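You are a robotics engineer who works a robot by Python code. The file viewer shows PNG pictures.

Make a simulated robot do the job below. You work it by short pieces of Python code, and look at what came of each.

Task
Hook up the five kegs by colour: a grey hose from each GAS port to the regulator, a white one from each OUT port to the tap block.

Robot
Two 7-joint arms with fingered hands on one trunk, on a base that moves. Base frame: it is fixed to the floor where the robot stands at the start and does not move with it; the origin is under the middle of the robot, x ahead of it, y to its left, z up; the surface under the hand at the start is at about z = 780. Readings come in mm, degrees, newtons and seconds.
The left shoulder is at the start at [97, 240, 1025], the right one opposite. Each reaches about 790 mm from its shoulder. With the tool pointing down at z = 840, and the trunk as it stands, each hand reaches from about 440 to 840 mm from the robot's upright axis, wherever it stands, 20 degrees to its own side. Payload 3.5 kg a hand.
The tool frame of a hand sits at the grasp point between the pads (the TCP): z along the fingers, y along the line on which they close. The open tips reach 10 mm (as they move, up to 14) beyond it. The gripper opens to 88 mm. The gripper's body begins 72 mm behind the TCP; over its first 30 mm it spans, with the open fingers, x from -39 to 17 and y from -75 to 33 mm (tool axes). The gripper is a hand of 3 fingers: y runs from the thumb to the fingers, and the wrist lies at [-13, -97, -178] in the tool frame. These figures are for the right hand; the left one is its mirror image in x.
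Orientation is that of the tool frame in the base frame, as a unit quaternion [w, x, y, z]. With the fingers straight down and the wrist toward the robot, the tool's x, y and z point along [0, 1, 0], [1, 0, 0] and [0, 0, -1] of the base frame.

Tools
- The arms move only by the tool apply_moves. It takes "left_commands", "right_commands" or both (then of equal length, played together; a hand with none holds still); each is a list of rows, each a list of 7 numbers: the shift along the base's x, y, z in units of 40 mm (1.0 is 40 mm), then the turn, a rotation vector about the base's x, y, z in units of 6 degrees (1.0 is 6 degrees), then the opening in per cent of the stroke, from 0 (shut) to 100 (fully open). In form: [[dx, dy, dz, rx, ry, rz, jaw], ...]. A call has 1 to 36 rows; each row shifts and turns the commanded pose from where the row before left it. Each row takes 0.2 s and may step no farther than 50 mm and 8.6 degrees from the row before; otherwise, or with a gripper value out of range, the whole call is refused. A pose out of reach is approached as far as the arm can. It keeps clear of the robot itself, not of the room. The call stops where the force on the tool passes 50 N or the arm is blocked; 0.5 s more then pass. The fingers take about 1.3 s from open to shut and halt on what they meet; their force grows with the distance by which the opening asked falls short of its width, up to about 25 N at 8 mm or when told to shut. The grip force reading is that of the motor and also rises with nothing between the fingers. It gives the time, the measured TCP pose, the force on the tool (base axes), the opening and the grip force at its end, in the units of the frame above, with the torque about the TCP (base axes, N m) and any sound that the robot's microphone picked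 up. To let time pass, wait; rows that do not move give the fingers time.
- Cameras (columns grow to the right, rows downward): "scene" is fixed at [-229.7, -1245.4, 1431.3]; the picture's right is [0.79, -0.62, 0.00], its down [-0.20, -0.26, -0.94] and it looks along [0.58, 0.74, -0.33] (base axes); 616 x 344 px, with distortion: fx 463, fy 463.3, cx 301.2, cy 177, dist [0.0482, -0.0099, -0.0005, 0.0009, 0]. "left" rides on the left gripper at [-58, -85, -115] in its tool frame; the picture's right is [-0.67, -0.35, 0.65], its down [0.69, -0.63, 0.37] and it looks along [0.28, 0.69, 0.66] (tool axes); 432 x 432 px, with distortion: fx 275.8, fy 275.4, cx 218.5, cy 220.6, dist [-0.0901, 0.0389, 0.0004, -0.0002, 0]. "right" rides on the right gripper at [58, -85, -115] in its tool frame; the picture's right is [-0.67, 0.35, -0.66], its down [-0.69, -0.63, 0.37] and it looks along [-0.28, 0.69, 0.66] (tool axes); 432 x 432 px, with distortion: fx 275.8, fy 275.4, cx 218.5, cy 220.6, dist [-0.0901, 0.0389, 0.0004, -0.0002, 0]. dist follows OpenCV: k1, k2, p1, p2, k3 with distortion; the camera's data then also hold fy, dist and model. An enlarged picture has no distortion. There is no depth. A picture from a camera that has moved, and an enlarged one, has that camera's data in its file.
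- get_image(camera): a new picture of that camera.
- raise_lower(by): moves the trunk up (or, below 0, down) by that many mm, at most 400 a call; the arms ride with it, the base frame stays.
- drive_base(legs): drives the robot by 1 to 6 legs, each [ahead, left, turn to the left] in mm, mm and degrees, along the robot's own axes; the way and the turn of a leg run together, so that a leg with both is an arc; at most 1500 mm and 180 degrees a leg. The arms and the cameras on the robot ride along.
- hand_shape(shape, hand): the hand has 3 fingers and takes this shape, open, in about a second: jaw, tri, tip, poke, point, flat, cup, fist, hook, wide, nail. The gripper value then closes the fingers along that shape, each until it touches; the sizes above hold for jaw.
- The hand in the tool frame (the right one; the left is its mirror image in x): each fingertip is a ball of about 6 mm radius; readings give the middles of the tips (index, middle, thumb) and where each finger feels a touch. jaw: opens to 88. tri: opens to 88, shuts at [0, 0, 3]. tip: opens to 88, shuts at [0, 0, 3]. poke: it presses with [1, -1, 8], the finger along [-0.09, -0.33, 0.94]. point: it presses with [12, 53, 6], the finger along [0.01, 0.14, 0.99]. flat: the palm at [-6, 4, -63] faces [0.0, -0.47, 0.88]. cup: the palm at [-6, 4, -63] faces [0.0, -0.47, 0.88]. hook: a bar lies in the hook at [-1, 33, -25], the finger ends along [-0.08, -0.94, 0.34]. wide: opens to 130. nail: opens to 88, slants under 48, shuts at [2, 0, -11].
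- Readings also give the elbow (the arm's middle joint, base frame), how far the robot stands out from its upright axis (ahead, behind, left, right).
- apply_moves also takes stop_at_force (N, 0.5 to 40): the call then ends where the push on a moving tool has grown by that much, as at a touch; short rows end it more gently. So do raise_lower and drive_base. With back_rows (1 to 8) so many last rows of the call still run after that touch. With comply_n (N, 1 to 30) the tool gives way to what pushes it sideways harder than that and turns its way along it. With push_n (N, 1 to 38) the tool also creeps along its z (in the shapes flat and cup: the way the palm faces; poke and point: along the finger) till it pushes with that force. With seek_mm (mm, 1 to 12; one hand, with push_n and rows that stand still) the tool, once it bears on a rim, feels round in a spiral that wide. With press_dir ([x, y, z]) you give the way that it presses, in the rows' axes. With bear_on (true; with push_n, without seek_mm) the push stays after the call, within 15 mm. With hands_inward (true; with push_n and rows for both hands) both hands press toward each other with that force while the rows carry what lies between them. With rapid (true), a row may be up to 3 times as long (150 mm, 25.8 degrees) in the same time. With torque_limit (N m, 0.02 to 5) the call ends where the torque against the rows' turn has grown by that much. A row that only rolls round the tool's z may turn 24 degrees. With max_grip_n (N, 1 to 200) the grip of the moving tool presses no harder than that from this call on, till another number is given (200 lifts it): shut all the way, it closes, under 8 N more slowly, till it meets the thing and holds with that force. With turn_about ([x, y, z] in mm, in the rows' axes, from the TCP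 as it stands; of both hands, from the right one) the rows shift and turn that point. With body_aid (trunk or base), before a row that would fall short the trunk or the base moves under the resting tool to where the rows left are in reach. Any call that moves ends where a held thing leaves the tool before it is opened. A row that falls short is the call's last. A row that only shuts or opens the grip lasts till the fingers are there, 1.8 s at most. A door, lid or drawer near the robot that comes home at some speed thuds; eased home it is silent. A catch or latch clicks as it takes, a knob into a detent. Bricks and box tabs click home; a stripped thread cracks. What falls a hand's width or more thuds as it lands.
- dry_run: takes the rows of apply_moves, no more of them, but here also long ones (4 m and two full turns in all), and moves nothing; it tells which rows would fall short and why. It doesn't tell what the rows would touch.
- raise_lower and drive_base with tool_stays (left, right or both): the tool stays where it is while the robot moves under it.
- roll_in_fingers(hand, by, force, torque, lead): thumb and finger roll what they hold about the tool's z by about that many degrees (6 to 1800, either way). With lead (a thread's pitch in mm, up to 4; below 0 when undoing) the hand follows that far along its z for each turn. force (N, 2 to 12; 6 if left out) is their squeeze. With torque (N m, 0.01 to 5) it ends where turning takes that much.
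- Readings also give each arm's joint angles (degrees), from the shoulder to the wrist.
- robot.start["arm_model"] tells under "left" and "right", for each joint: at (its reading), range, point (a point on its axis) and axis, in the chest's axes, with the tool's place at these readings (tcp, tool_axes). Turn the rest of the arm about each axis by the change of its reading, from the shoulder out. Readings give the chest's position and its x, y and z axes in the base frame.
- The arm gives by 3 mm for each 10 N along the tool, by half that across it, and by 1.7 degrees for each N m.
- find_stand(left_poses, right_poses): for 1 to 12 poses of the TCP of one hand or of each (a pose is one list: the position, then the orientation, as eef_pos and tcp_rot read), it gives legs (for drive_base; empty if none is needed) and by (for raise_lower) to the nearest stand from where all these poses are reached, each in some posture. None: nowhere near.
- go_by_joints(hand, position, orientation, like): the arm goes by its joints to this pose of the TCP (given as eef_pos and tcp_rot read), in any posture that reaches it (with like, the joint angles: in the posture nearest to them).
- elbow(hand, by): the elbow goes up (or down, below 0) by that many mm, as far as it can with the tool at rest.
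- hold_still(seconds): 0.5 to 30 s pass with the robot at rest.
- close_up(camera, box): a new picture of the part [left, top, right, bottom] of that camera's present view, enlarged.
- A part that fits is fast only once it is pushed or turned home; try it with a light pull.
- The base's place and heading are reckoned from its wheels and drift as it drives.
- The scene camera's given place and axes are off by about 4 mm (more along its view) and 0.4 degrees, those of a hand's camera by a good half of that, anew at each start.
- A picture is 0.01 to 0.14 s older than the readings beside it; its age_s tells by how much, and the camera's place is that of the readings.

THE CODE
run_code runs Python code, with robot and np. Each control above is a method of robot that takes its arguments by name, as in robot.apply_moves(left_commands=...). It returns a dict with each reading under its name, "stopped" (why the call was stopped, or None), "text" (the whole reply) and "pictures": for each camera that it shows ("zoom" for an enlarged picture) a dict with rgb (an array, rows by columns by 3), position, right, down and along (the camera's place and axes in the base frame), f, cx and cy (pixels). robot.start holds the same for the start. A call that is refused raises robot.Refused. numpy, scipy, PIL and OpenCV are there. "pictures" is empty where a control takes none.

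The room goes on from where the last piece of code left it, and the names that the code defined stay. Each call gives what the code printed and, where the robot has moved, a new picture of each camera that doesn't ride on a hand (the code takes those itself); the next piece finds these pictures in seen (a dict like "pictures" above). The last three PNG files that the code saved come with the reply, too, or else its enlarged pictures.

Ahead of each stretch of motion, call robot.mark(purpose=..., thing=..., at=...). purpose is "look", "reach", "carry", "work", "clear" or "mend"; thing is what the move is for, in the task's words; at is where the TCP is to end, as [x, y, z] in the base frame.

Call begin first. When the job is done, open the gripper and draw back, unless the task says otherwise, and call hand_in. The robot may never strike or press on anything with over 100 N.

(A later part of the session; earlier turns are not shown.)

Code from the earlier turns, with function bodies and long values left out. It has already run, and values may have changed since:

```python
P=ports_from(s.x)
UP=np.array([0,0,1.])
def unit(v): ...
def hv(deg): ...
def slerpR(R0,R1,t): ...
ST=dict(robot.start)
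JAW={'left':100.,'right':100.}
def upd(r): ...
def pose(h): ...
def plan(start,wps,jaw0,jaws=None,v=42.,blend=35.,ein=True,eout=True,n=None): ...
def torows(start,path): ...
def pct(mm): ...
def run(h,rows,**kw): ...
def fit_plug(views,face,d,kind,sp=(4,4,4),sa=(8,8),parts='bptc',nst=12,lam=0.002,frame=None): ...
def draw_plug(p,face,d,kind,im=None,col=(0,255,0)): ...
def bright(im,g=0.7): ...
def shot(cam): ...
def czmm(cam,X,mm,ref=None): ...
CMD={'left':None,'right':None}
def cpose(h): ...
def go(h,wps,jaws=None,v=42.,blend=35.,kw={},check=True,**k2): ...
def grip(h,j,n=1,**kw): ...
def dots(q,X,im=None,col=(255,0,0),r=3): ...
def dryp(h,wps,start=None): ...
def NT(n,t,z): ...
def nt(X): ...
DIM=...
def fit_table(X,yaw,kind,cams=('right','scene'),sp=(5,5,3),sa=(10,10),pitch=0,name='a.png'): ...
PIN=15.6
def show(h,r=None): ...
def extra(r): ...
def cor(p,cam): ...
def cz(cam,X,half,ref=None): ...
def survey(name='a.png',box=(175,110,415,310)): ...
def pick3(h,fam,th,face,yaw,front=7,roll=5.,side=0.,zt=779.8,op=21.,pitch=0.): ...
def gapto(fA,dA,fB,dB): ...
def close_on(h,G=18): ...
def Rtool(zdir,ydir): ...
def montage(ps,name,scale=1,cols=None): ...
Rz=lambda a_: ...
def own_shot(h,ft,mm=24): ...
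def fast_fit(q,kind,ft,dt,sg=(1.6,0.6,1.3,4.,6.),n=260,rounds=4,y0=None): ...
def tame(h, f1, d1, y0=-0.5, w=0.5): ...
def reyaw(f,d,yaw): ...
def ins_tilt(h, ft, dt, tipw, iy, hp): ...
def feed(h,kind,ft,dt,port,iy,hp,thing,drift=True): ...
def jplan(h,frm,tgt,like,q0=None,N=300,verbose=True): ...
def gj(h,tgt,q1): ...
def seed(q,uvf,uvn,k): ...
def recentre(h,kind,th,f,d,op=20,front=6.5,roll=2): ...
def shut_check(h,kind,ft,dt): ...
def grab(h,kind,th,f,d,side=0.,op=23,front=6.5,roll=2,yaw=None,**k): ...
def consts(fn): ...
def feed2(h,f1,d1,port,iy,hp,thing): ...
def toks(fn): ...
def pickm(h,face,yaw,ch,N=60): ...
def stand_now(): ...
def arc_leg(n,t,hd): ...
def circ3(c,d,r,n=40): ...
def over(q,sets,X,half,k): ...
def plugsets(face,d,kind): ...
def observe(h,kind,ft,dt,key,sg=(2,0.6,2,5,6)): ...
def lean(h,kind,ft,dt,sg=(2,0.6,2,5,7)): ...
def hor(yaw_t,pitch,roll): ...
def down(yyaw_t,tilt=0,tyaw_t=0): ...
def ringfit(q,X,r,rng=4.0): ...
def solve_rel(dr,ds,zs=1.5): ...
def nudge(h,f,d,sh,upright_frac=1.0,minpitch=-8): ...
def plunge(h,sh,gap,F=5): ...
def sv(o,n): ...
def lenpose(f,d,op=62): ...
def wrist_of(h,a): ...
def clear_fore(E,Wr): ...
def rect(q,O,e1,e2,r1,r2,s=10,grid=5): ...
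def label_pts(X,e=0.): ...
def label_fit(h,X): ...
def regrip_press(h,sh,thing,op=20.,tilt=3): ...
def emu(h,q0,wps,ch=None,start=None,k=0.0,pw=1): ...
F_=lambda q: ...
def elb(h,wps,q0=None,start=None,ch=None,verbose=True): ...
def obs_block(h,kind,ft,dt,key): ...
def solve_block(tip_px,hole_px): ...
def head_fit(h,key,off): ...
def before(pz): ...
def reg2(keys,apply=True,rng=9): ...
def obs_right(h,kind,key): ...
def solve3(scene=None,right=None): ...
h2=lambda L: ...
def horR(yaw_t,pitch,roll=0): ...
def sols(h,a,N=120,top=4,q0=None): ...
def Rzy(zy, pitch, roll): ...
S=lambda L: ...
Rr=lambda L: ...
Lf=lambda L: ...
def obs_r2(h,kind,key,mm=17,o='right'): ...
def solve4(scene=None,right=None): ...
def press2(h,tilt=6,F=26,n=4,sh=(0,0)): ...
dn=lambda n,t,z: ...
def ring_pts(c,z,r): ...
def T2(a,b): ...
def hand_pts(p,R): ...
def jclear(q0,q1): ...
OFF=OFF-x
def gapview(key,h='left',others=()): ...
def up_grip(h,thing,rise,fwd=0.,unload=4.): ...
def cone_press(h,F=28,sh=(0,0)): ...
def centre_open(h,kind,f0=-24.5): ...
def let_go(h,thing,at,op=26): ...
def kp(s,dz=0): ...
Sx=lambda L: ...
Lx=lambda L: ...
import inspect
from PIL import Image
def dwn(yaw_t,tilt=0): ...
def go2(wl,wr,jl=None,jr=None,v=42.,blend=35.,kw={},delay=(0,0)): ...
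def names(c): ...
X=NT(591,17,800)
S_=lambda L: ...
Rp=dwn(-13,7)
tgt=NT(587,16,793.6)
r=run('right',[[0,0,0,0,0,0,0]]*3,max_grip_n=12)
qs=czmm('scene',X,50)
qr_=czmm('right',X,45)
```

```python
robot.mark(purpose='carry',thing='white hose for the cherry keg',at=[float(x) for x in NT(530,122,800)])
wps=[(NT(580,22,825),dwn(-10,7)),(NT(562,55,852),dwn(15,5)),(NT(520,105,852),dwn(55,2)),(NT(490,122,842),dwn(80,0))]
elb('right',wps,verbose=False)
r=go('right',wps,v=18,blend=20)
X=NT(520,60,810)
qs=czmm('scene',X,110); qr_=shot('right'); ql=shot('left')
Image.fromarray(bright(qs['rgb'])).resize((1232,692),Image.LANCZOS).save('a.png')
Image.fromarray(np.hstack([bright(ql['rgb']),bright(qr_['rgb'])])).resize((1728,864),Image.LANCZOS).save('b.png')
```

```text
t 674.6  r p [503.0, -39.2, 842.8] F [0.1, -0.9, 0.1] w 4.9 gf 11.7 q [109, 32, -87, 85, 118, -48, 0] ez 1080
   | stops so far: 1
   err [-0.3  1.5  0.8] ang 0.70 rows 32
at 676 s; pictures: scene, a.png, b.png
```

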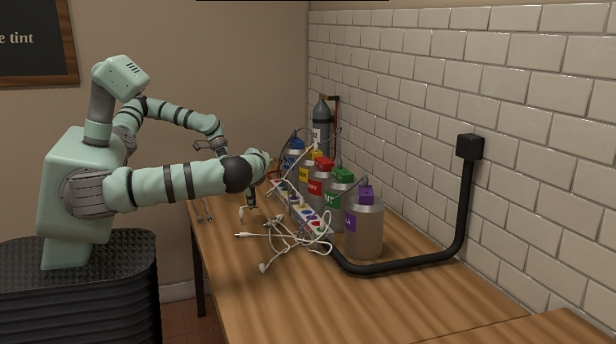

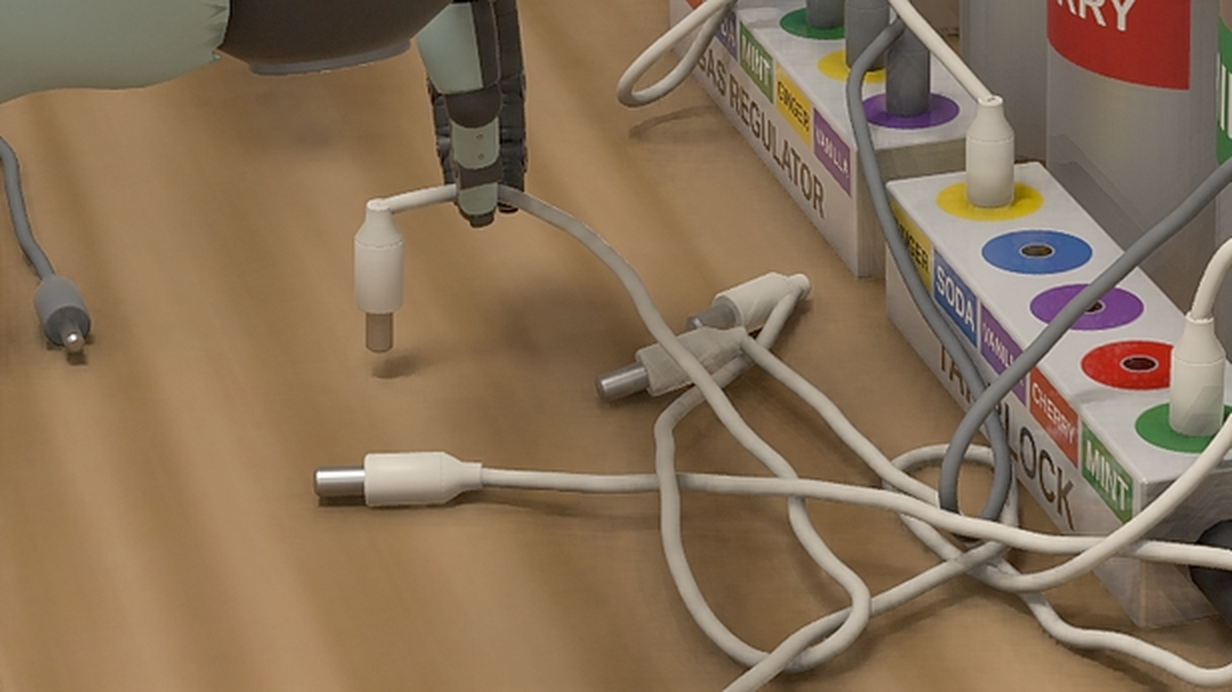

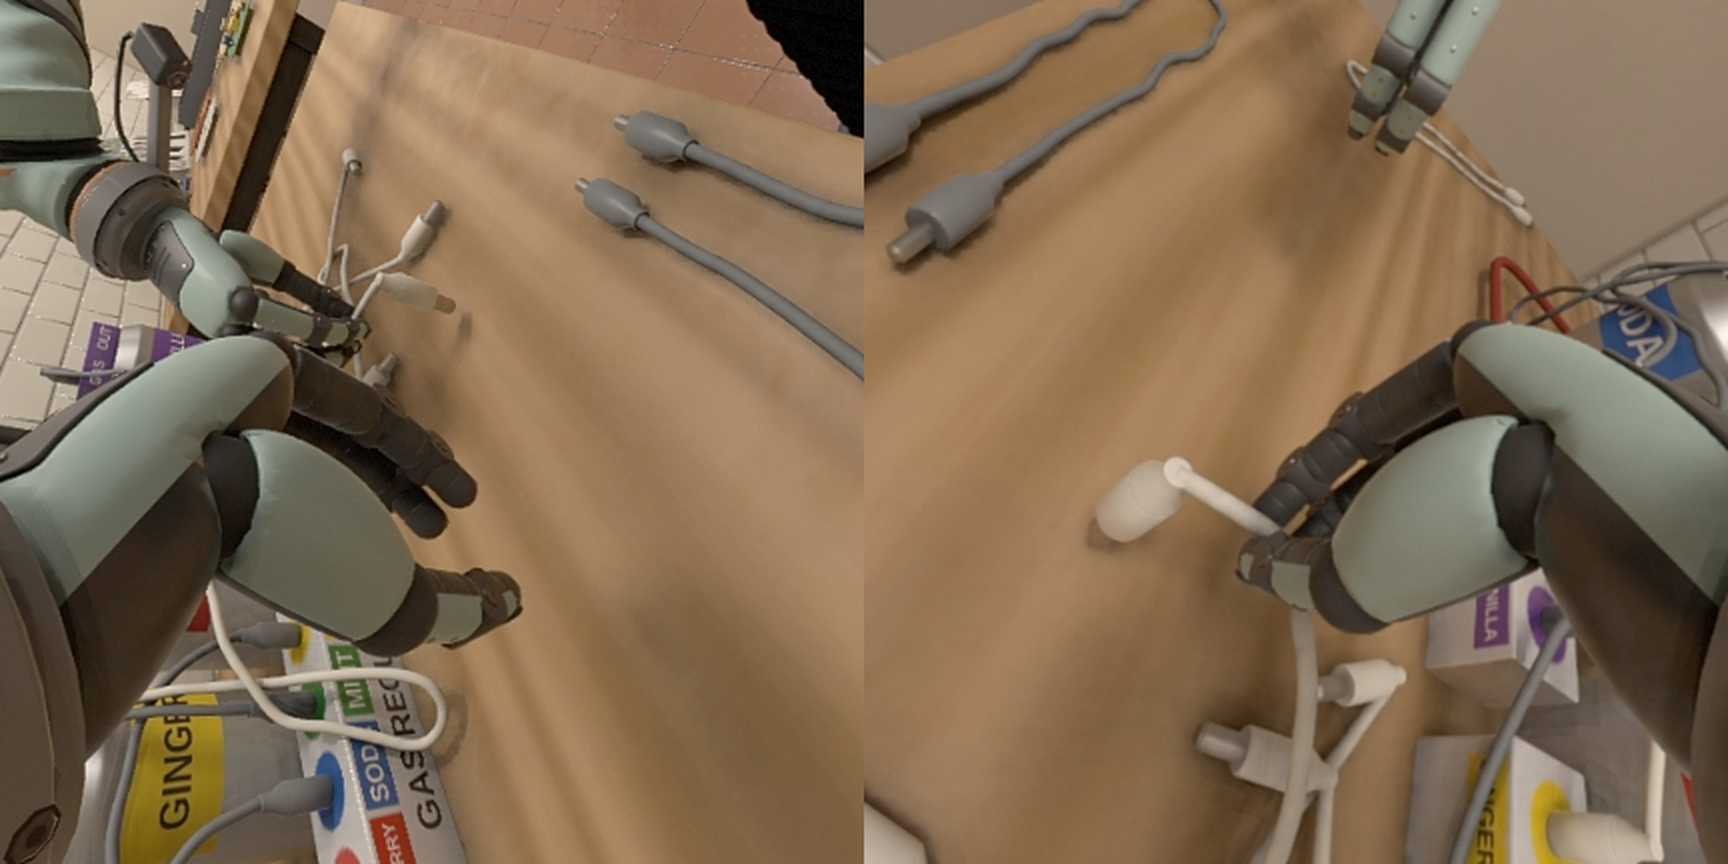

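```python
print(DIM,PIN)
print(toks(ins_tilt)); print(toks(shut_check)); print(toks(fit_table))
print(hor(-22,5,0).round(2), hv(-22-18.6))
hoR=(NT(548,128,905),dwn(68,0))
RL=hor(-22,5,0); hoL=(NT(520,139,877),RL); preL=(hoL[0]-RL[:,2]*40,RL)
pL,RL0=cpose('left')
wl=[(NT(465,230,890),slerpR(RL0,RL,0.6)),preL]
elb('left',wl+[hoL]); elb('right',[hoR])
def dry2(wl,wr):
    R2={}
    for h,w in(('left',wl),('right',wr)):
        s=cpose(h); R2[h]=[list(x) for x in torows(s,plan(s,w,JAW[h],None,42.,35.))] if w else []
    n=max(len(x) for x in R2.values())
    for h in R2: R2[h]+=[[0,0,0,0,0,0,JAW[h]]]*(n-len(R2[h]))
    print(n,robot.dry_run(left_commands=R2['left'][:36],right_commands=R2['right'][:36])['text'][:500])
dry2(wl+[hoL],[hoR])
```

```text
{'G': {'R': 8.0, 'r': 3.2, 'pin': 15.6, 'L': 23.5, 'T': 30.5, 'N': 35.5, 'rn': 4.3, 'ch': 0.8}, 'W': {'R': 8.0, 'r': 4.75, 'pin': 15.6, 'L': 23.5, 'T': 30.5, 'N': 35.5, 'rn': 4.3, 'ch': 0.8}} 15.6
ins_pose + NULL h 'B' 5 np asarray + NULL|self tipw CALL 0 0 PIN BUILD_LIST + iy, ft dt CALL b np degrees + NULL|self np arcsin + NULL|self b 1 BINARY_SUBSCR (2, 2) BINARY_SUBSCR UNARY_NEGATIVE CALL CALL th float + NULL np clip + NULL|self hp, th - 0 10 CALL CALL tau unit + NULL np cross + NULL|self UP hv + NULL iy CALL CALL CALL ax about + NULL b np asarray + NULL|self tipw float CALL Rot from_rotvec + NULL|self ax np radians + NULL|self tau CALL * CALL as_matrix + NULL|self CALL CALL tau BUILD_TUPLE RETURN_VALUE
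grip + NULL h 0 6 2.0 BUILD_LIST (0, 0, -1) LIST_EXTEND ('max_grip_n', 'push_n', 'press_dir') CALL_KW r None CMD h STORE_SUBSCR ST h '_grip_force' + BINARY_SUBSCR 4.5 bool(<) to L1 grip + NULL h 0 CALL r own_shot + NULL h, ft CALL q fast_fit + NULL q, kind ft, dt (2.2, 0.6, 1.3, 4.0, 4.0) ('sg',) CALL_KW UNPACK_SEQUENCE f1, d1 im, sc inl, im FEED 'im' STORE_SUBSCR montage + NULL im BUILD_LIST 'a.png' 1 CALL f1 2 BINARY_SUBSCR d1 2 BINARY_SUBSCR f1 0 BINARY_SUBSCR * d1 0 BINARY_SUBSCR / - z0, f1 1 BINARY_SUBSCR d1 1 BINARY_SUBSCR f1 0 BINARY_SUBSCR * d1 0 BINARY_SUBSCR / - y0 z0, y0 0.0 - 0.7 * - 4.7 < COPY TO_BOOL to L4 10 abs + NULL f1 0 BINARY_SUBSCR CALL SWAP COPY < COPY TO_BOOL to L2 14.6 < to L3 SWAP COPY TO_BOOL to L4 abs + NULL d1 2 BINARY_SUBSCR CALL 0.14 < COPY TO_BOOL to L4 inl 0.55 > COPY TO_BOOL to L4 ST h '_grip_width' + BINARY_SUBSCR 8.5 > okk print + NULL okk TO_BOOL to L5 'grip ok' to L6 'GRIP DOUBTFUL' CALL tame + NULL h, f1 d1 CALL d1, okk BUILD_TUPLE RETURN_VALUE
cams GET_ITER c SWAP BUILD_LIST SWAP GET_ITER to L2 c czmm + NULL c, X 40 CALL LIST_APPEND to L1 END_FOR vs c unit + NULL hv + NULL yaw CALL UP np tan + NULL|self np radians + NULL|self pitch CALL CALL * + CALL d0 fit_plug + NULL vs, X d0, kind sp, sa ('sp', 'sa') CALL_KW UNPACK_SEQUENCE fc, dd sc print + NULL 'plug' fc 'nt' nt + NULL fc CALL 'yaw %.1f pitch %.1f sc %.2f' yawof + NULL dd CALL np degrees + NULL|self np arcsin + NULL|self dd 2 BINARY_SUBSCR CALL CALL sc BUILD_TUPLE % CALL vs GET_ITER q SWAP BUILD_LIST SWAP GET_ITER to L4 q bright + NULL draw_plug + NULL q, fc dd, kind CALL 0.8 CALL LIST_APPEND to L3 END_FOR ims q name TO_BOOL to L5 montage + NULL ims, name 1 CALL fc, dd ims BUILD_TUPLE RETURN_VALUE SWAP SWAP c RERAISE SWAP SWAP q RERAISE
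[[ 0.1 -0.7  0.8]
 [-0.1 -0.8 -0.7]
 [ 1.   0.  -0.1]] [ 0.8 -0.7  0. ]
  end [  55.   77.  -60.  124.   93.   15. -116.] elbow [251. 530. 990.] min clear 126 min ez 990 err 0.2 margin 8
  end [  50.   76.  -54.  123.   95.   10. -117.] elbow [244. 531. 975.] min clear 126 min ez 975 err 0.2 margin 8
  end [  51.   76.  -56.  123.   94.   12. -117.] elbow [247. 530. 980.] min clear 126 min ez 980 err 0.2 margin 8
  end [  45.   73.  -48.  123.   98.    6. -120.] elbow [237. 530. 959.] min clear 126 min ez 959 err 0.2 margin 8
  end [110.  28. -79.  72. 118. -60.   9.] elbow [ 368. -208. 1089.] min clear 253 min ez 1082 err 0.0 margin 46
  end [113.  28. -84.  72. 121. -56.   7.] elbow [ 366. -206. 1104.] min clear 253 min ez 1085 err 0.0 margin 43
  end [113.  28. -83.  72. 121. -57.   8.] elbow [ 366. -207. 1101.] min clear 253 min ez 1085 err 0.0 margin 43
  end [115.  28. -86.  72. 123. -54.   6.] elbow [ 365. -205. 1109.] min clear 253 min ez 1086 err 0.0 margin 41
13 every row is in reach
left fingertips at the last pose, as now bent (base frame): [[529.0, -48.0, 871.0], [529.0, -49.0, 885.0], [552.0, -22.0, 876.0]]
right fingertips at the last pose, as now bent (base frame): [[560.0, -45.0, 903.0], [569.0, -57.0, 902.0], [554.0, -58.0, 903.0]]
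at 677 s; pictures: scene
```

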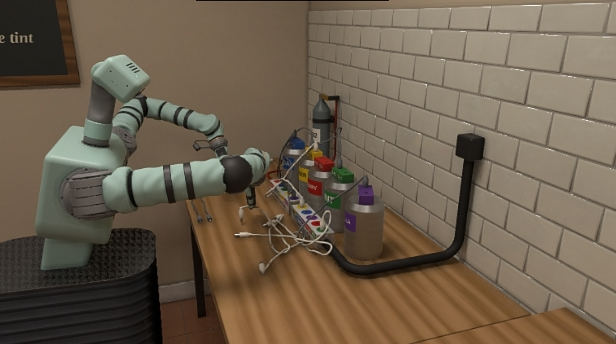

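```python
ftn=np.array([-12,0,3.]); dtn=np.array([-1,0,0.087])
hovT=ins_tilt('left',ftn,unit(dtn),P['Tcherry']+OFF+[0,0,9],-18,7.5)[0]
print(nt(hovT[0]).round(),hovT[1].round(2))
for (n_,t_,yw) in((520,139,-10),(520,139,0),(520,100,-10),(530,90,-5),(540,110,0),(540,110,10)):
    RL=hor(yw,5,0); hoL=(NT(n_,t_,877),RL); preL=(hoL[0]-RL[:,2]*40,RL)
    wl=[(NT(n_-50,220,890),slerpR(RL0,RL,0.5)),preL,hoL]
    car=[(NT(590,20,890),hor(-3,8,0)),(hovT[0]+[0,0,12],hovT[1]),hovT]
    o=emu('left',ST['left_joint angles'],wl,k=3,pw=1); o2=emu('left',o[-1,:7],car,k=3,pw=1)
    print(n_,t_,yw,o[-1,:7].round(),'q6max %.0f clear %.0f'%(o[:,5].max(),o[:,10].min()),'| end',o2[-1,:7].round(),'q6max %.0f clear %.0f err %.1f'%(o2[:,5].max(),o2[:,10].min(),o2[:,11].max()))
```

```text
[652. -52. 867.] [[ 0.1 -0.3  0.9]
 [-0.  -0.9 -0.3]
 [ 1.   0.  -0.1]]
520 139 -10 [ 33.  61. -34. 129.   6. -22. -23.] q6max -22 clear 117 | end [ 64.  21. -46.  87.   0. -39. -18.] q6max -25 clear 80 err 0.1
520 139 0 [ 20.  24. -12. 131.  37. -46. -71.] q6max -27 clear 72 | end [ 55.   9. -30.  86.   8. -37. -47.] q6max -37 clear 27 err 0.1
520 100 -10 [ 39.  54. -39. 128.   6. -30. -22.] q6max -22 clear 103 | end [ 64.  21. -46.  87.   0. -39. -18.] q6max -32 clear 81 err 0.1
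530 90 -5 [ 42.  50. -42. 127.   2. -39. -16.] q6max -25 clear 91 | end [ 65.  22. -48.  87.  -0. -39. -16.] q6max -39 clear 83 err 0.1
540 110 0 [ 41.  51. -41. 127.  -0. -43. -11.] q6max -29 clear 94 | end [ 65.  22. -49.  87.  -1. -40. -14.] q6max -40 clear 86 err 0.1
540 110 10 [ 46.  48. -48. 128.  -4. -62.   1.] q6max -33 clear 79 | end [ 68.  24. -52.  87.  -2. -40.  -9.] q6max -40 clear 86 err 0.1
at 677 s; pictures: none, as the robot has not moved
```

```python
def go2(wl,wr,jl=None,jr=None,v=(42.,42.),blend=35.,kw={},delay=(0,0)):
    R2={}
    for h,w,j,dl,v_ in(('left',wl,jl,delay[0],v[0]),('right',wr,jr,delay[1],v[1])):
        s=cpose(h); path=plan(s,w,JAW[h],j,v_,blend); R2[h]=[[0,0,0,0,0,0,JAW[h]]]*dl+[list(x) for x in torows(s,path)]
    n=max(len(x) for x in R2.values())
    for h in R2: R2[h]+= [[0,0,0,0,0,0,R2[h][-1][6]]]*(n-len(R2[h]))
    t=robot.dry_run(left_commands=R2['left'][:36],right_commands=R2['right'][:36])['text']
    if 'every row is in reach' not in t: print('DRY',t); raise RuntimeError
    for i in range(0,n,36):
        r=robot.apply_moves(left_commands=R2['left'][i:i+36],right_commands=R2['right'][i:i+36],**kw); upd(r)
        for h in R2: JAW[h]=R2[h][min(i+35,n-1)][6]
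        if r['stopped']: print('STOPPED',r['stopped']); break
    for h,w in(('left',wl),('right',wr)):
        CMD[h]=None if r['stopped'] else (np.array(w[-1][0],float),w[-1][1]); show(h)
    extra(r); print('rows',n); return r
hoR=(NT(565,108,905),dwn(87,0))
RL=hor(-3,5,0); hoL=(NT(535,110,877),RL); preL=(hoL[0]-RL[:,2]*40,RL)
wl=[(NT(480,220,892),slerpR(RL0,RL,0.5)),preL]
elb('left',wl+[hoL])
robot.mark(purpose='carry',thing='white hose for the cherry keg (hand-over to the left hand)',at=[float(x) for x in hoR[0]])
r=go2(wl,[hoR],jl=[pct(28),pct(30)],v=(36,12))
X=NT(535,110,880)
qs=czmm('scene',NT(540,50,850),110); qr_=czmm('right',X,45); ql=czmm('left',X,45)
Image.fromarray(bright(qs['rgb'])).resize((1232,692),Image.LANCZOS).save('a.png')
Image.fromarray(np.hstack([bright(ql['rgb']),bright(qr_['rgb'])])).resize((1728,864),Image.LANCZOS).save('b.png')
```

```text
end [ 40.  53. -40. 128.   1. -38. -14.] elbow [244. 474. 867.] min clear 98 min ez 860 err 0.0 margin 4
  end [ 42.  55. -43. 128.  -2. -39.  -9.] elbow [251. 478. 878.] min clear 106 min ez 872 err 0.0 margin 3
  end [ 43.  55. -44. 128.  -3. -39.  -7.] elbow [253. 480. 882.] min clear 109 min ez 876 err 0.0 margin 3
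  end [ 44.  56. -45. 128.  -4. -40.  -5.] elbow [255. 481. 886.] min clear 112 min ez 881 err 0.0 margin 3
t 679.7  l p [506.5, -52.0, 880.2] F [1.1, -0.5, 0.5] w 28.7 gf 0.0 q [41, 59, -46, 136, -6, -46, -1] ez 888
t 679.7  r p [568.5, -76.4, 904.8] F [-0.8, -0.3, -0.7] w 4.9 gf 12.4 q [110, 25, -77, 57, 139, -72, -21] ez 1084
   | stops so far: 1
rows 13
at 681 s; pictures: scene, a.png, b.png
```

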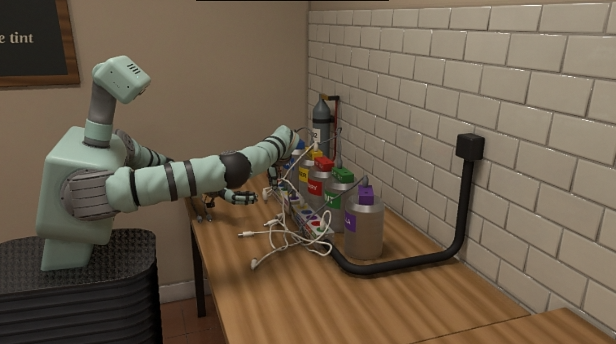

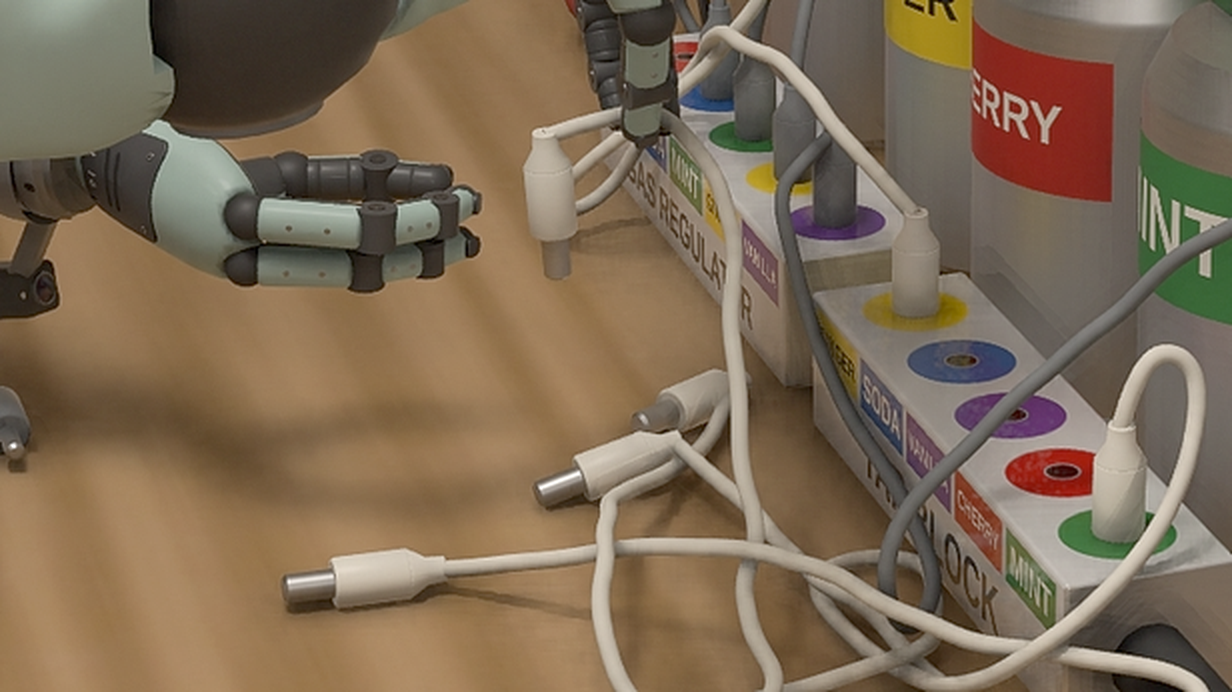

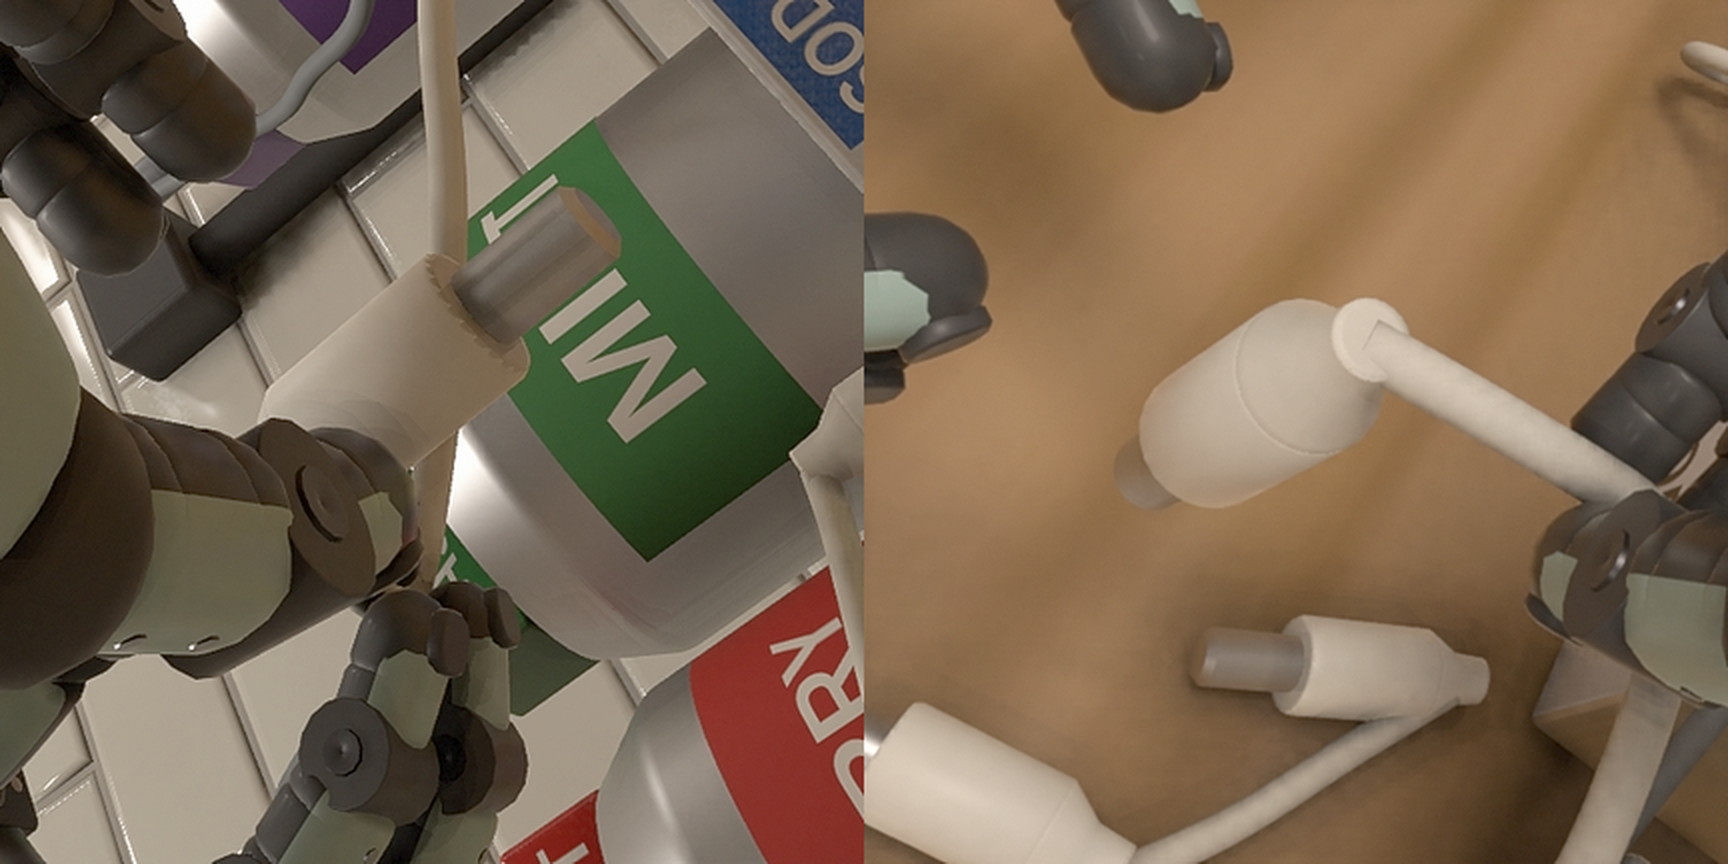

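```python
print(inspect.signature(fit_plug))
X=NT(536,108,868)
vs=[czmm(c,X,45) for c in('left','right','scene')]
pL,RL_=pose('left')
res={}
for sel in((0,1),(0,2),(1,2),(0,1,2)):
    fc,dd,sc=fit_plug([vs[i] for i in sel],X,np.array([0,0,-1.]),'W',sp=(6,6,6),sa=(8,8))
    res[sel]=(fc,dd); print(sel,nt(fc).round(1),dd.round(3),'sc %.2f'%sc,'tool',(RL_.T@(fc-pL)).round(1),(RL_.T@dd).round(3))
fc,dd=res[(0,1,2)]
ims=[]
for q_ in vs:
    im=bright(draw_plug(q_,fc,dd,'W'),0.8); im=np.array(im)
    im=np.array(dots(q_,[pL+RL_@np.array(t_) for t_ in ST['left_fingertips']],im))
    ims.append(im)
montage(ims,'a.png',1)
```

```text
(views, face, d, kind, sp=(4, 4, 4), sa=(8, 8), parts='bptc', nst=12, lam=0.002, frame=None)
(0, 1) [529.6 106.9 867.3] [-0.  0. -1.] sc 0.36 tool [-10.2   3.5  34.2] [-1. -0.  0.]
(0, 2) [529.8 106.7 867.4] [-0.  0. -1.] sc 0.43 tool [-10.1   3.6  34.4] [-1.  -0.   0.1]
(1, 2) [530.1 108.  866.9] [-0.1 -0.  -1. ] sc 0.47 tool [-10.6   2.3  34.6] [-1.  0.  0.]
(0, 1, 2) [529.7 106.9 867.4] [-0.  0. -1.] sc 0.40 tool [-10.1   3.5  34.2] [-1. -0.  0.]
at 682 s; pictures: a.png
```

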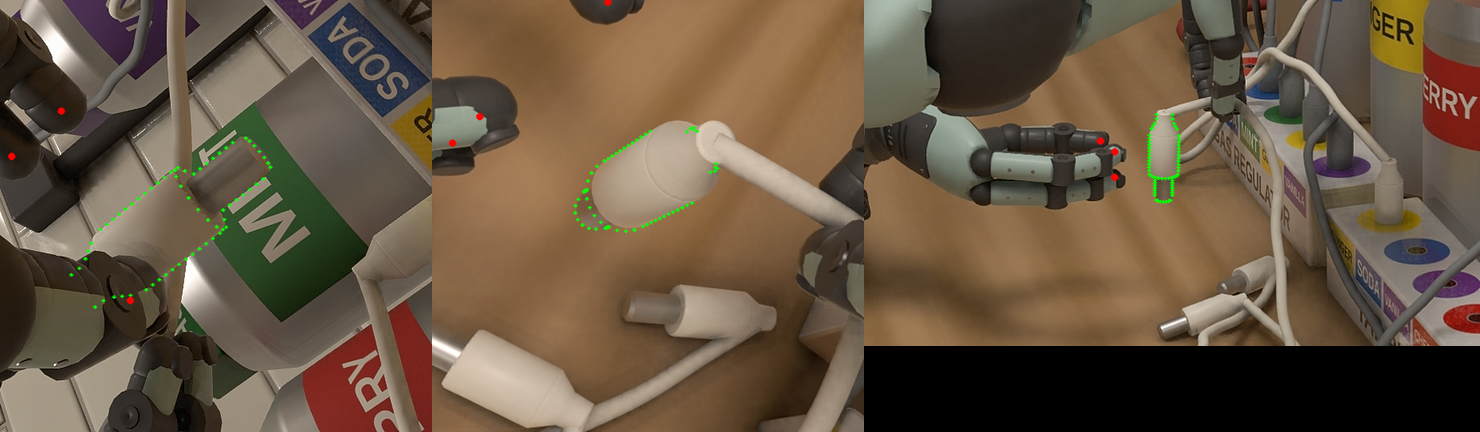

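```python
def hang_fit(kind,X):
    vs=[czmm(c,X,45) for c in('left','right')]
    fc,dd,sc=fit_plug(vs,X,np.array([0,0,-1.]),kind,sp=(6,6,6),sa=(8,8))
    neck=fc-35.5*dd; print('face',nt(fc).round(1),'d %.3f %.3f'%tuple(dd[:2]),'neck',nt(neck).round(1),'sc %.2f'%sc)
    montage([np.array(bright(draw_plug(q_,fc,dd,kind),0.8)) for q_ in vs],'a.png',1)
    return neck
nk=np.mean([hang_fit('W',fc) for i in range(2)],0)
face=nk-35.5*UP
FT=np.array([-12,-0.5,3.6]); DT=RL.T@(-UP)
tgt=face-RL@FT; print(nt(tgt).round(1))
robot.mark(purpose='reach',thing='white plug for the cherry tap port',at=[float(x) for x in tgt])
r=go('left',[(tgt,RL)],jaws=[pct(24)],v=14)
nk2=hang_fit('W',face)
pL,RL_=pose('left'); print('tool',(RL_.T@(nk2-35.5*UP-pL)).round(1))
```

```text
face [529.5 106.9 867.2] d -0.027 0.035 neck [530.9 106.  902.6] sc 0.37
face [529.5 106.9 867.2] d -0.029 0.034 neck [530.9 106.1 902.7] sc 0.37
[528.3 105.7 879.4]
t 682.6  l p [535.8, -67.6, 878.1] F [0.4, 0.0, -0.7] w 24.5 gf 0.1 q [45, 57, -47, 130, -5, -42, -2] ez 892
   | stops so far: 1
   err [ 1.4  0.7 -1.3] ang 0.53 rows 4
face [532.2 105.4 868.4] d -0.001 -0.025 neck [531.9 106.3 903.9] sc 0.37
tool [-9.5  0.4  3.3]
at 683 s; pictures: scene, a.png
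```

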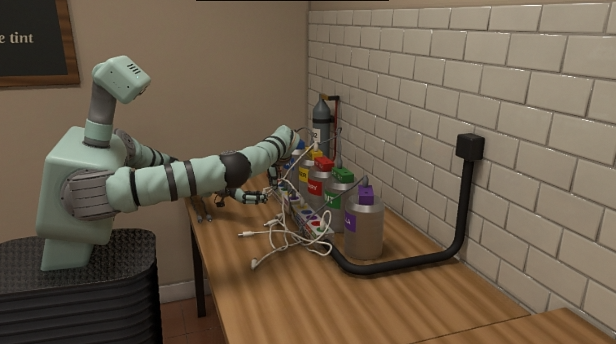

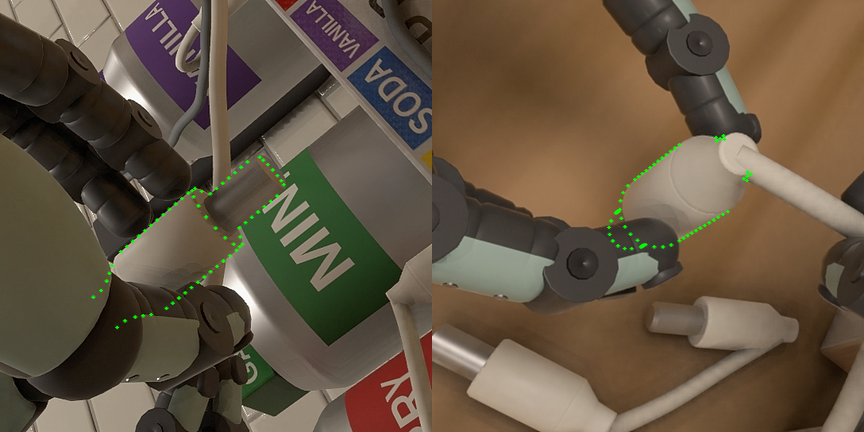

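```python
print(toks(grip))
r=run('left',[[0,0,0.045,0,0,0,pct(20)]],max_grip_n=6)
r=grip('left',0,max_grip_n=6); CMD['left']=None
if ST['left_grip_force']<4.5: r=grip('left',0)
q_=own_shot('left',FT)
f1,d1,sc,inl,im=fast_fit(q_,'W',FT,DT,sg=(2.2,0.6,1.3,4.0,4.0))[:5] if False else (None,)*5
o=fast_fit(q_,'W',FT,DT,sg=(2.2,0.6,1.3,4.0,4.0)); print(len(o))
f1,d1=o[0],o[1]; print(f1.round(1),d1.round(3),ST['left_fingertips'])
montage([o[2]],'b.png',1)
nk2=hang_fit('W',face)
```

```text
run + NULL h 0 0 0 0 0 0 float + NULL j CALL BUILD_LIST BUILD_LIST n * BUILD_TUPLE BUILD_MAP kw DICT_MERGE CALL_FUNCTION_EX RETURN_VALUE
t 683.8  l p [536.2, -67.8, 877.9] F [0.4, -0.2, -0.1] w 20.5 gf 0.1 q [45, 58, -47, 130, -5, -42, -2] ez 892
   | stops so far: 1
t 684.8  l p [536.2, -67.8, 877.9] F [-1.0, 0.1, -0.2] w 12.6 gf 6.1 q [45, 58, -47, 130, -5, -42, -2] ez 892
   | left_touch: [[-5.4, 7.5, 3.4], [9.3, 6.9, 3.1], [0.8, -8.2, 1.8]]
   | stops so far: 1
inhand [-9.   1.   5.3] yaw 0.5 pitch 5.1 z0 4.5 y0 0.9 sc 0.217 [0.63]
5
[-9.   1.   5.3] [-1.   0.   0.1] [[-5.5, 11.3, 3.0], [9.3, 12.0, 2.9], [0.6, -11.6, 2.3]]
face [531.5 107.7 867.3] d -0.004 0.013 neck [531.7 107.4 902.8] sc 0.36
at 685 s; pictures: scene, b.png, a.png
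```

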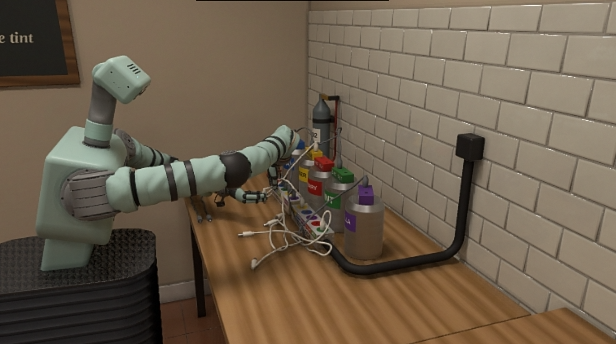

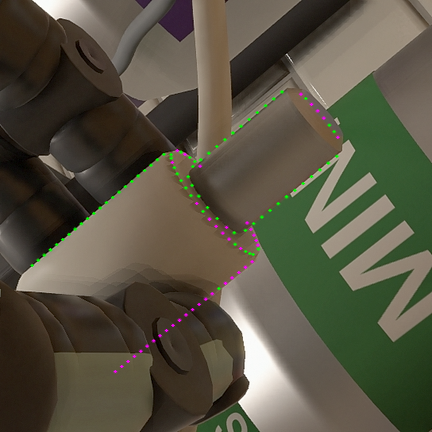

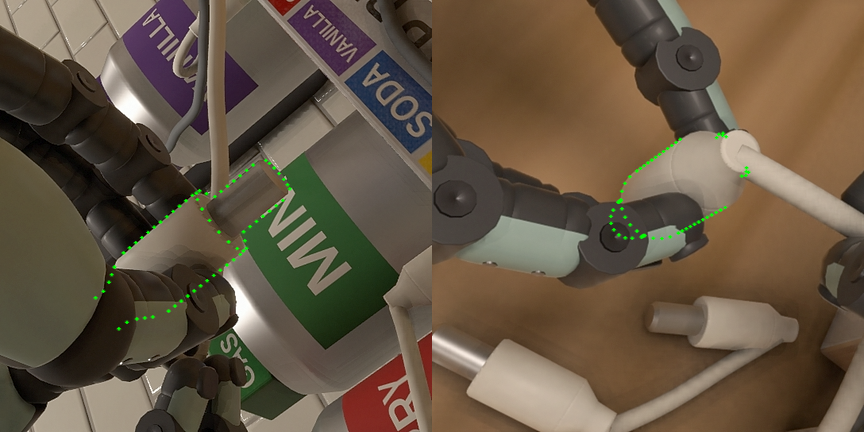

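```python
pL,RL_=pose('left'); FT=np.array([-10.2,-0.4,3.8]); DT=unit(d1)
r=grip('left',0,max_grip_n=14)
parkR=(NT(560,-200,935),horR(-3,45))
robot.mark(purpose='clear',thing='white hose for the cherry keg',at=[float(x) for x in parkR[0]])
wr=[(NT(565,108,907),hoR[1]),(NT(565,104,945),hoR[1]),(NT(545,-60,965),slerpR(hoR[1],parkR[1],0.6)),parkR]
elb('right',wr[1:],verbose=False)
r=run('right',[[0,0,0.05,0,0,0,pct(12)],[0,0,0.1,0,0,0,pct(22)]],max_grip_n=14); CMD['right']=None
r=go('right',wr[1:],jaws=[pct(24),pct(24),pct(24)],v=36,blend=25)
qs=czmm('scene',NT(560,0,830),130); qr_=shot('right'); ql=shot('left')
Image.fromarray(bright(qs['rgb'])).resize((1232,692),Image.LANCZOS).save('a.png')
Image.fromarray(np.hstack([bright(ql['rgb']),bright(qr_['rgb'])])).resize((1728,864),Image.LANCZOS).save('b.png')
show('left')
```

```text
t 685.5  l p [536.2, -67.8, 877.9] F [1.0, 0.2, 0.3] w 12.4 gf 14.1 q [45, 58, -47, 130, -5, -42, -2] ez 892
   | left_touch: [[-4.2, 7.3, 3.1], [10.5, 7.2, 2.4], [0.2, -6.2, 2.3]]
   | stops so far: 1
t 686.4  r p [568.7, -77.2, 909.6] F [-1.4, -0.1, -0.5] w 21.5 gf 0.2 q [110, 25, -76, 57, 140, -73, -21] ez 1084
   | left_touch: [[-4.0, 7.4, 2.9], [10.0, 7.2, 2.6], [0.3, -7.1, 2.1]]
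   | stops so far: 1
t 690.2  r p [467.1, -366.4, 935.0] F [0.5, 0.1, -0.5] w 23.7 gf 0.0 q [86, 84, -66, 111, 107, -35, -52] ez 1089
   | left_touch: [[-4.2, 7.1, 3.3], [9.2, 8.0, 3.3], [0.9, -7.2, 1.9]]
   | stops so far: 1
   err [0.1 1.8 0. ] ang 0.41 rows 12
t 690.2  l p [535.0, -68.7, 880.4] F [0.5, 0.1, 0.9] w 11.1 gf 14.2 q [45, 57, -47, 130, -5, -42, -2] ez 896
at 690 s; pictures: scene, a.png, b.png
```

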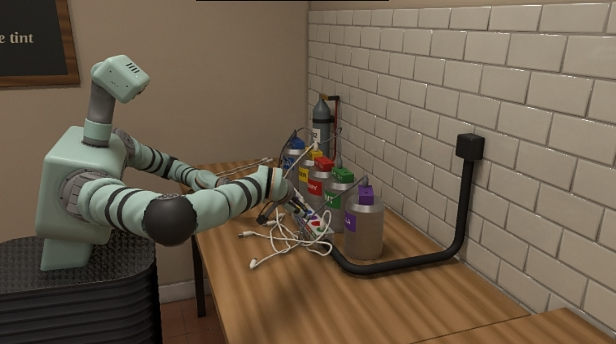

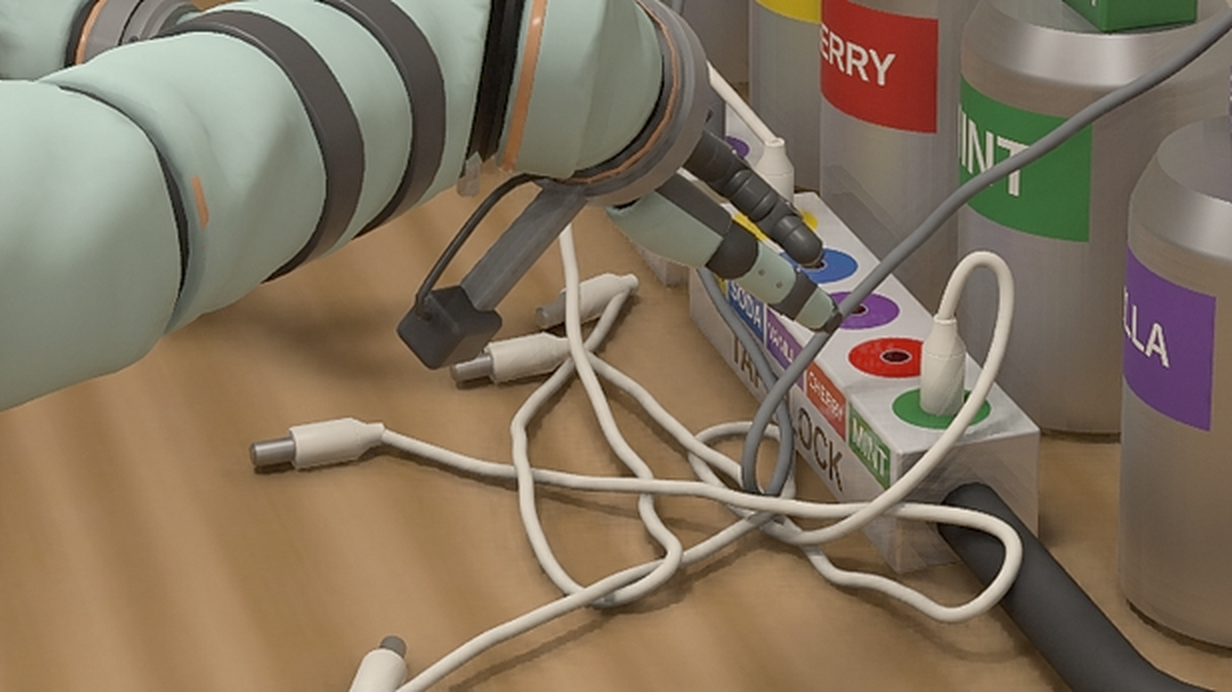

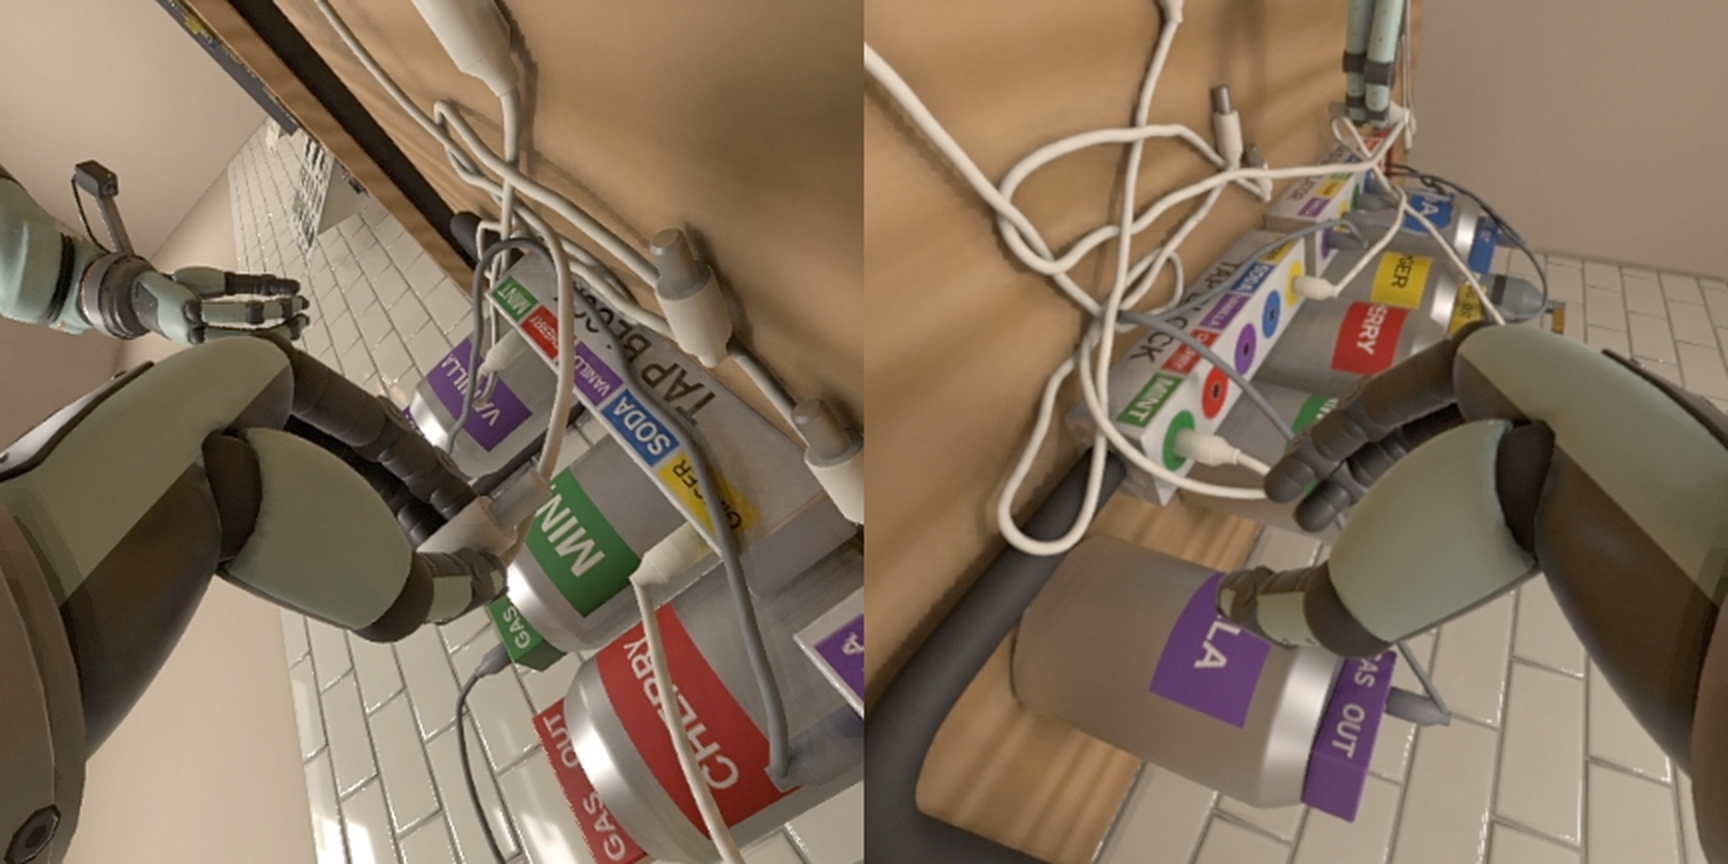

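```python
q_=own_shot('left',FT); o=fast_fit(q_,'W',FT,DT,sg=(1.5,0.6,1.3,4.0,4.0)); FT=tame('left',o[0],o[1]); DT=o[1]; print(FT.round(1),DT.round(3))
hovT,tau=ins_tilt('left',FT,DT,P['Tcherry']+OFF+[0,0,9],-18,7.5); print(tau,nt(hovT[0]).round(1))
mid=(hovT[0]+dn(-30,22,22),hovT[1])
car=[(NT(572,45,893),slerpR(RL,hovT[1],0.5)),mid]
print(elb('left',car+[hovT,(hovT[0]-[0,0,22],hovT[1])]))
dryp('left',car+[hovT,(hovT[0]-[0,0,22],hovT[1])])
```

```text
inhand [-11.1   0.9   2.9] yaw -0.3 pitch 4.3 z0 2.1 y0 0.9 sc 0.184 [0.61]
[-11.5   0.2   1.9] [-1.  -0.   0.1]
3.218249339086671 [652.7 -51.6 866.8]
  end [ 65.  23. -52.  84.  -7. -37.  -8.] elbow [340. 295. 866.] min clear 87 min ez 866 err 0.0 margin 16
  end [ 66.  24. -54.  84.  -7. -37.  -5.] elbow [343. 298. 872.] min clear 92 min ez 872 err 0.0 margin 16
  end [ 67.  24. -54.  84.  -8. -37.  -4.] elbow [345. 298. 874.] min clear 94 min ez 874 err 0.0 margin 16
  end [ 67.  24. -55.  84.  -8. -38.  -3.] elbow [345. 299. 875.] min clear 95 min ez 875 err 0.0 margin 16
86.53175915420366
v 42 6 every row is in reach
left fingertips at the last pose, as now bent (base frame): [[601.0, -267.0, 841.0], [603.0, -268.0, 853.0], [608.0, -246.0, 845.0]]
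at 690 s; pictures: scene, 2070_zoom.png
```

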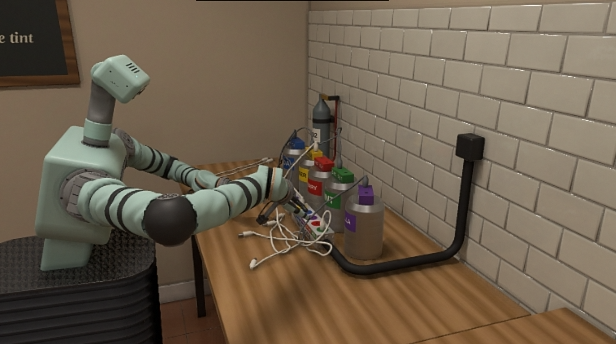

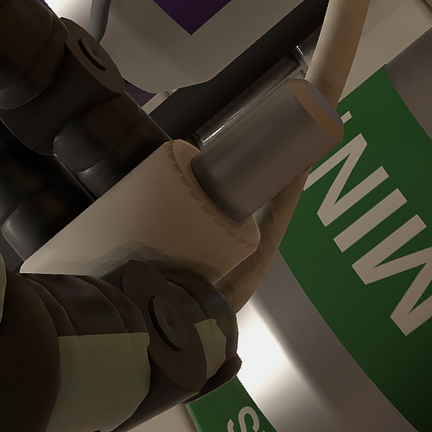

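```python
qs=czmm('scene',NT(530,30,790),100); qr_=czmm('right',NT(530,30,790),100); ql=czmm('left',NT(540,50,790),70)
Image.fromarray(bright(qs['rgb'])).resize((1232,692),Image.LANCZOS).save('a.png')
Image.fromarray(np.hstack([bright(ql['rgb']),bright(qr_['rgb'])])).resize((1728,864),Image.LANCZOS).save('b.png')
```

```text
at 690 s; pictures: a.png, b.png
```

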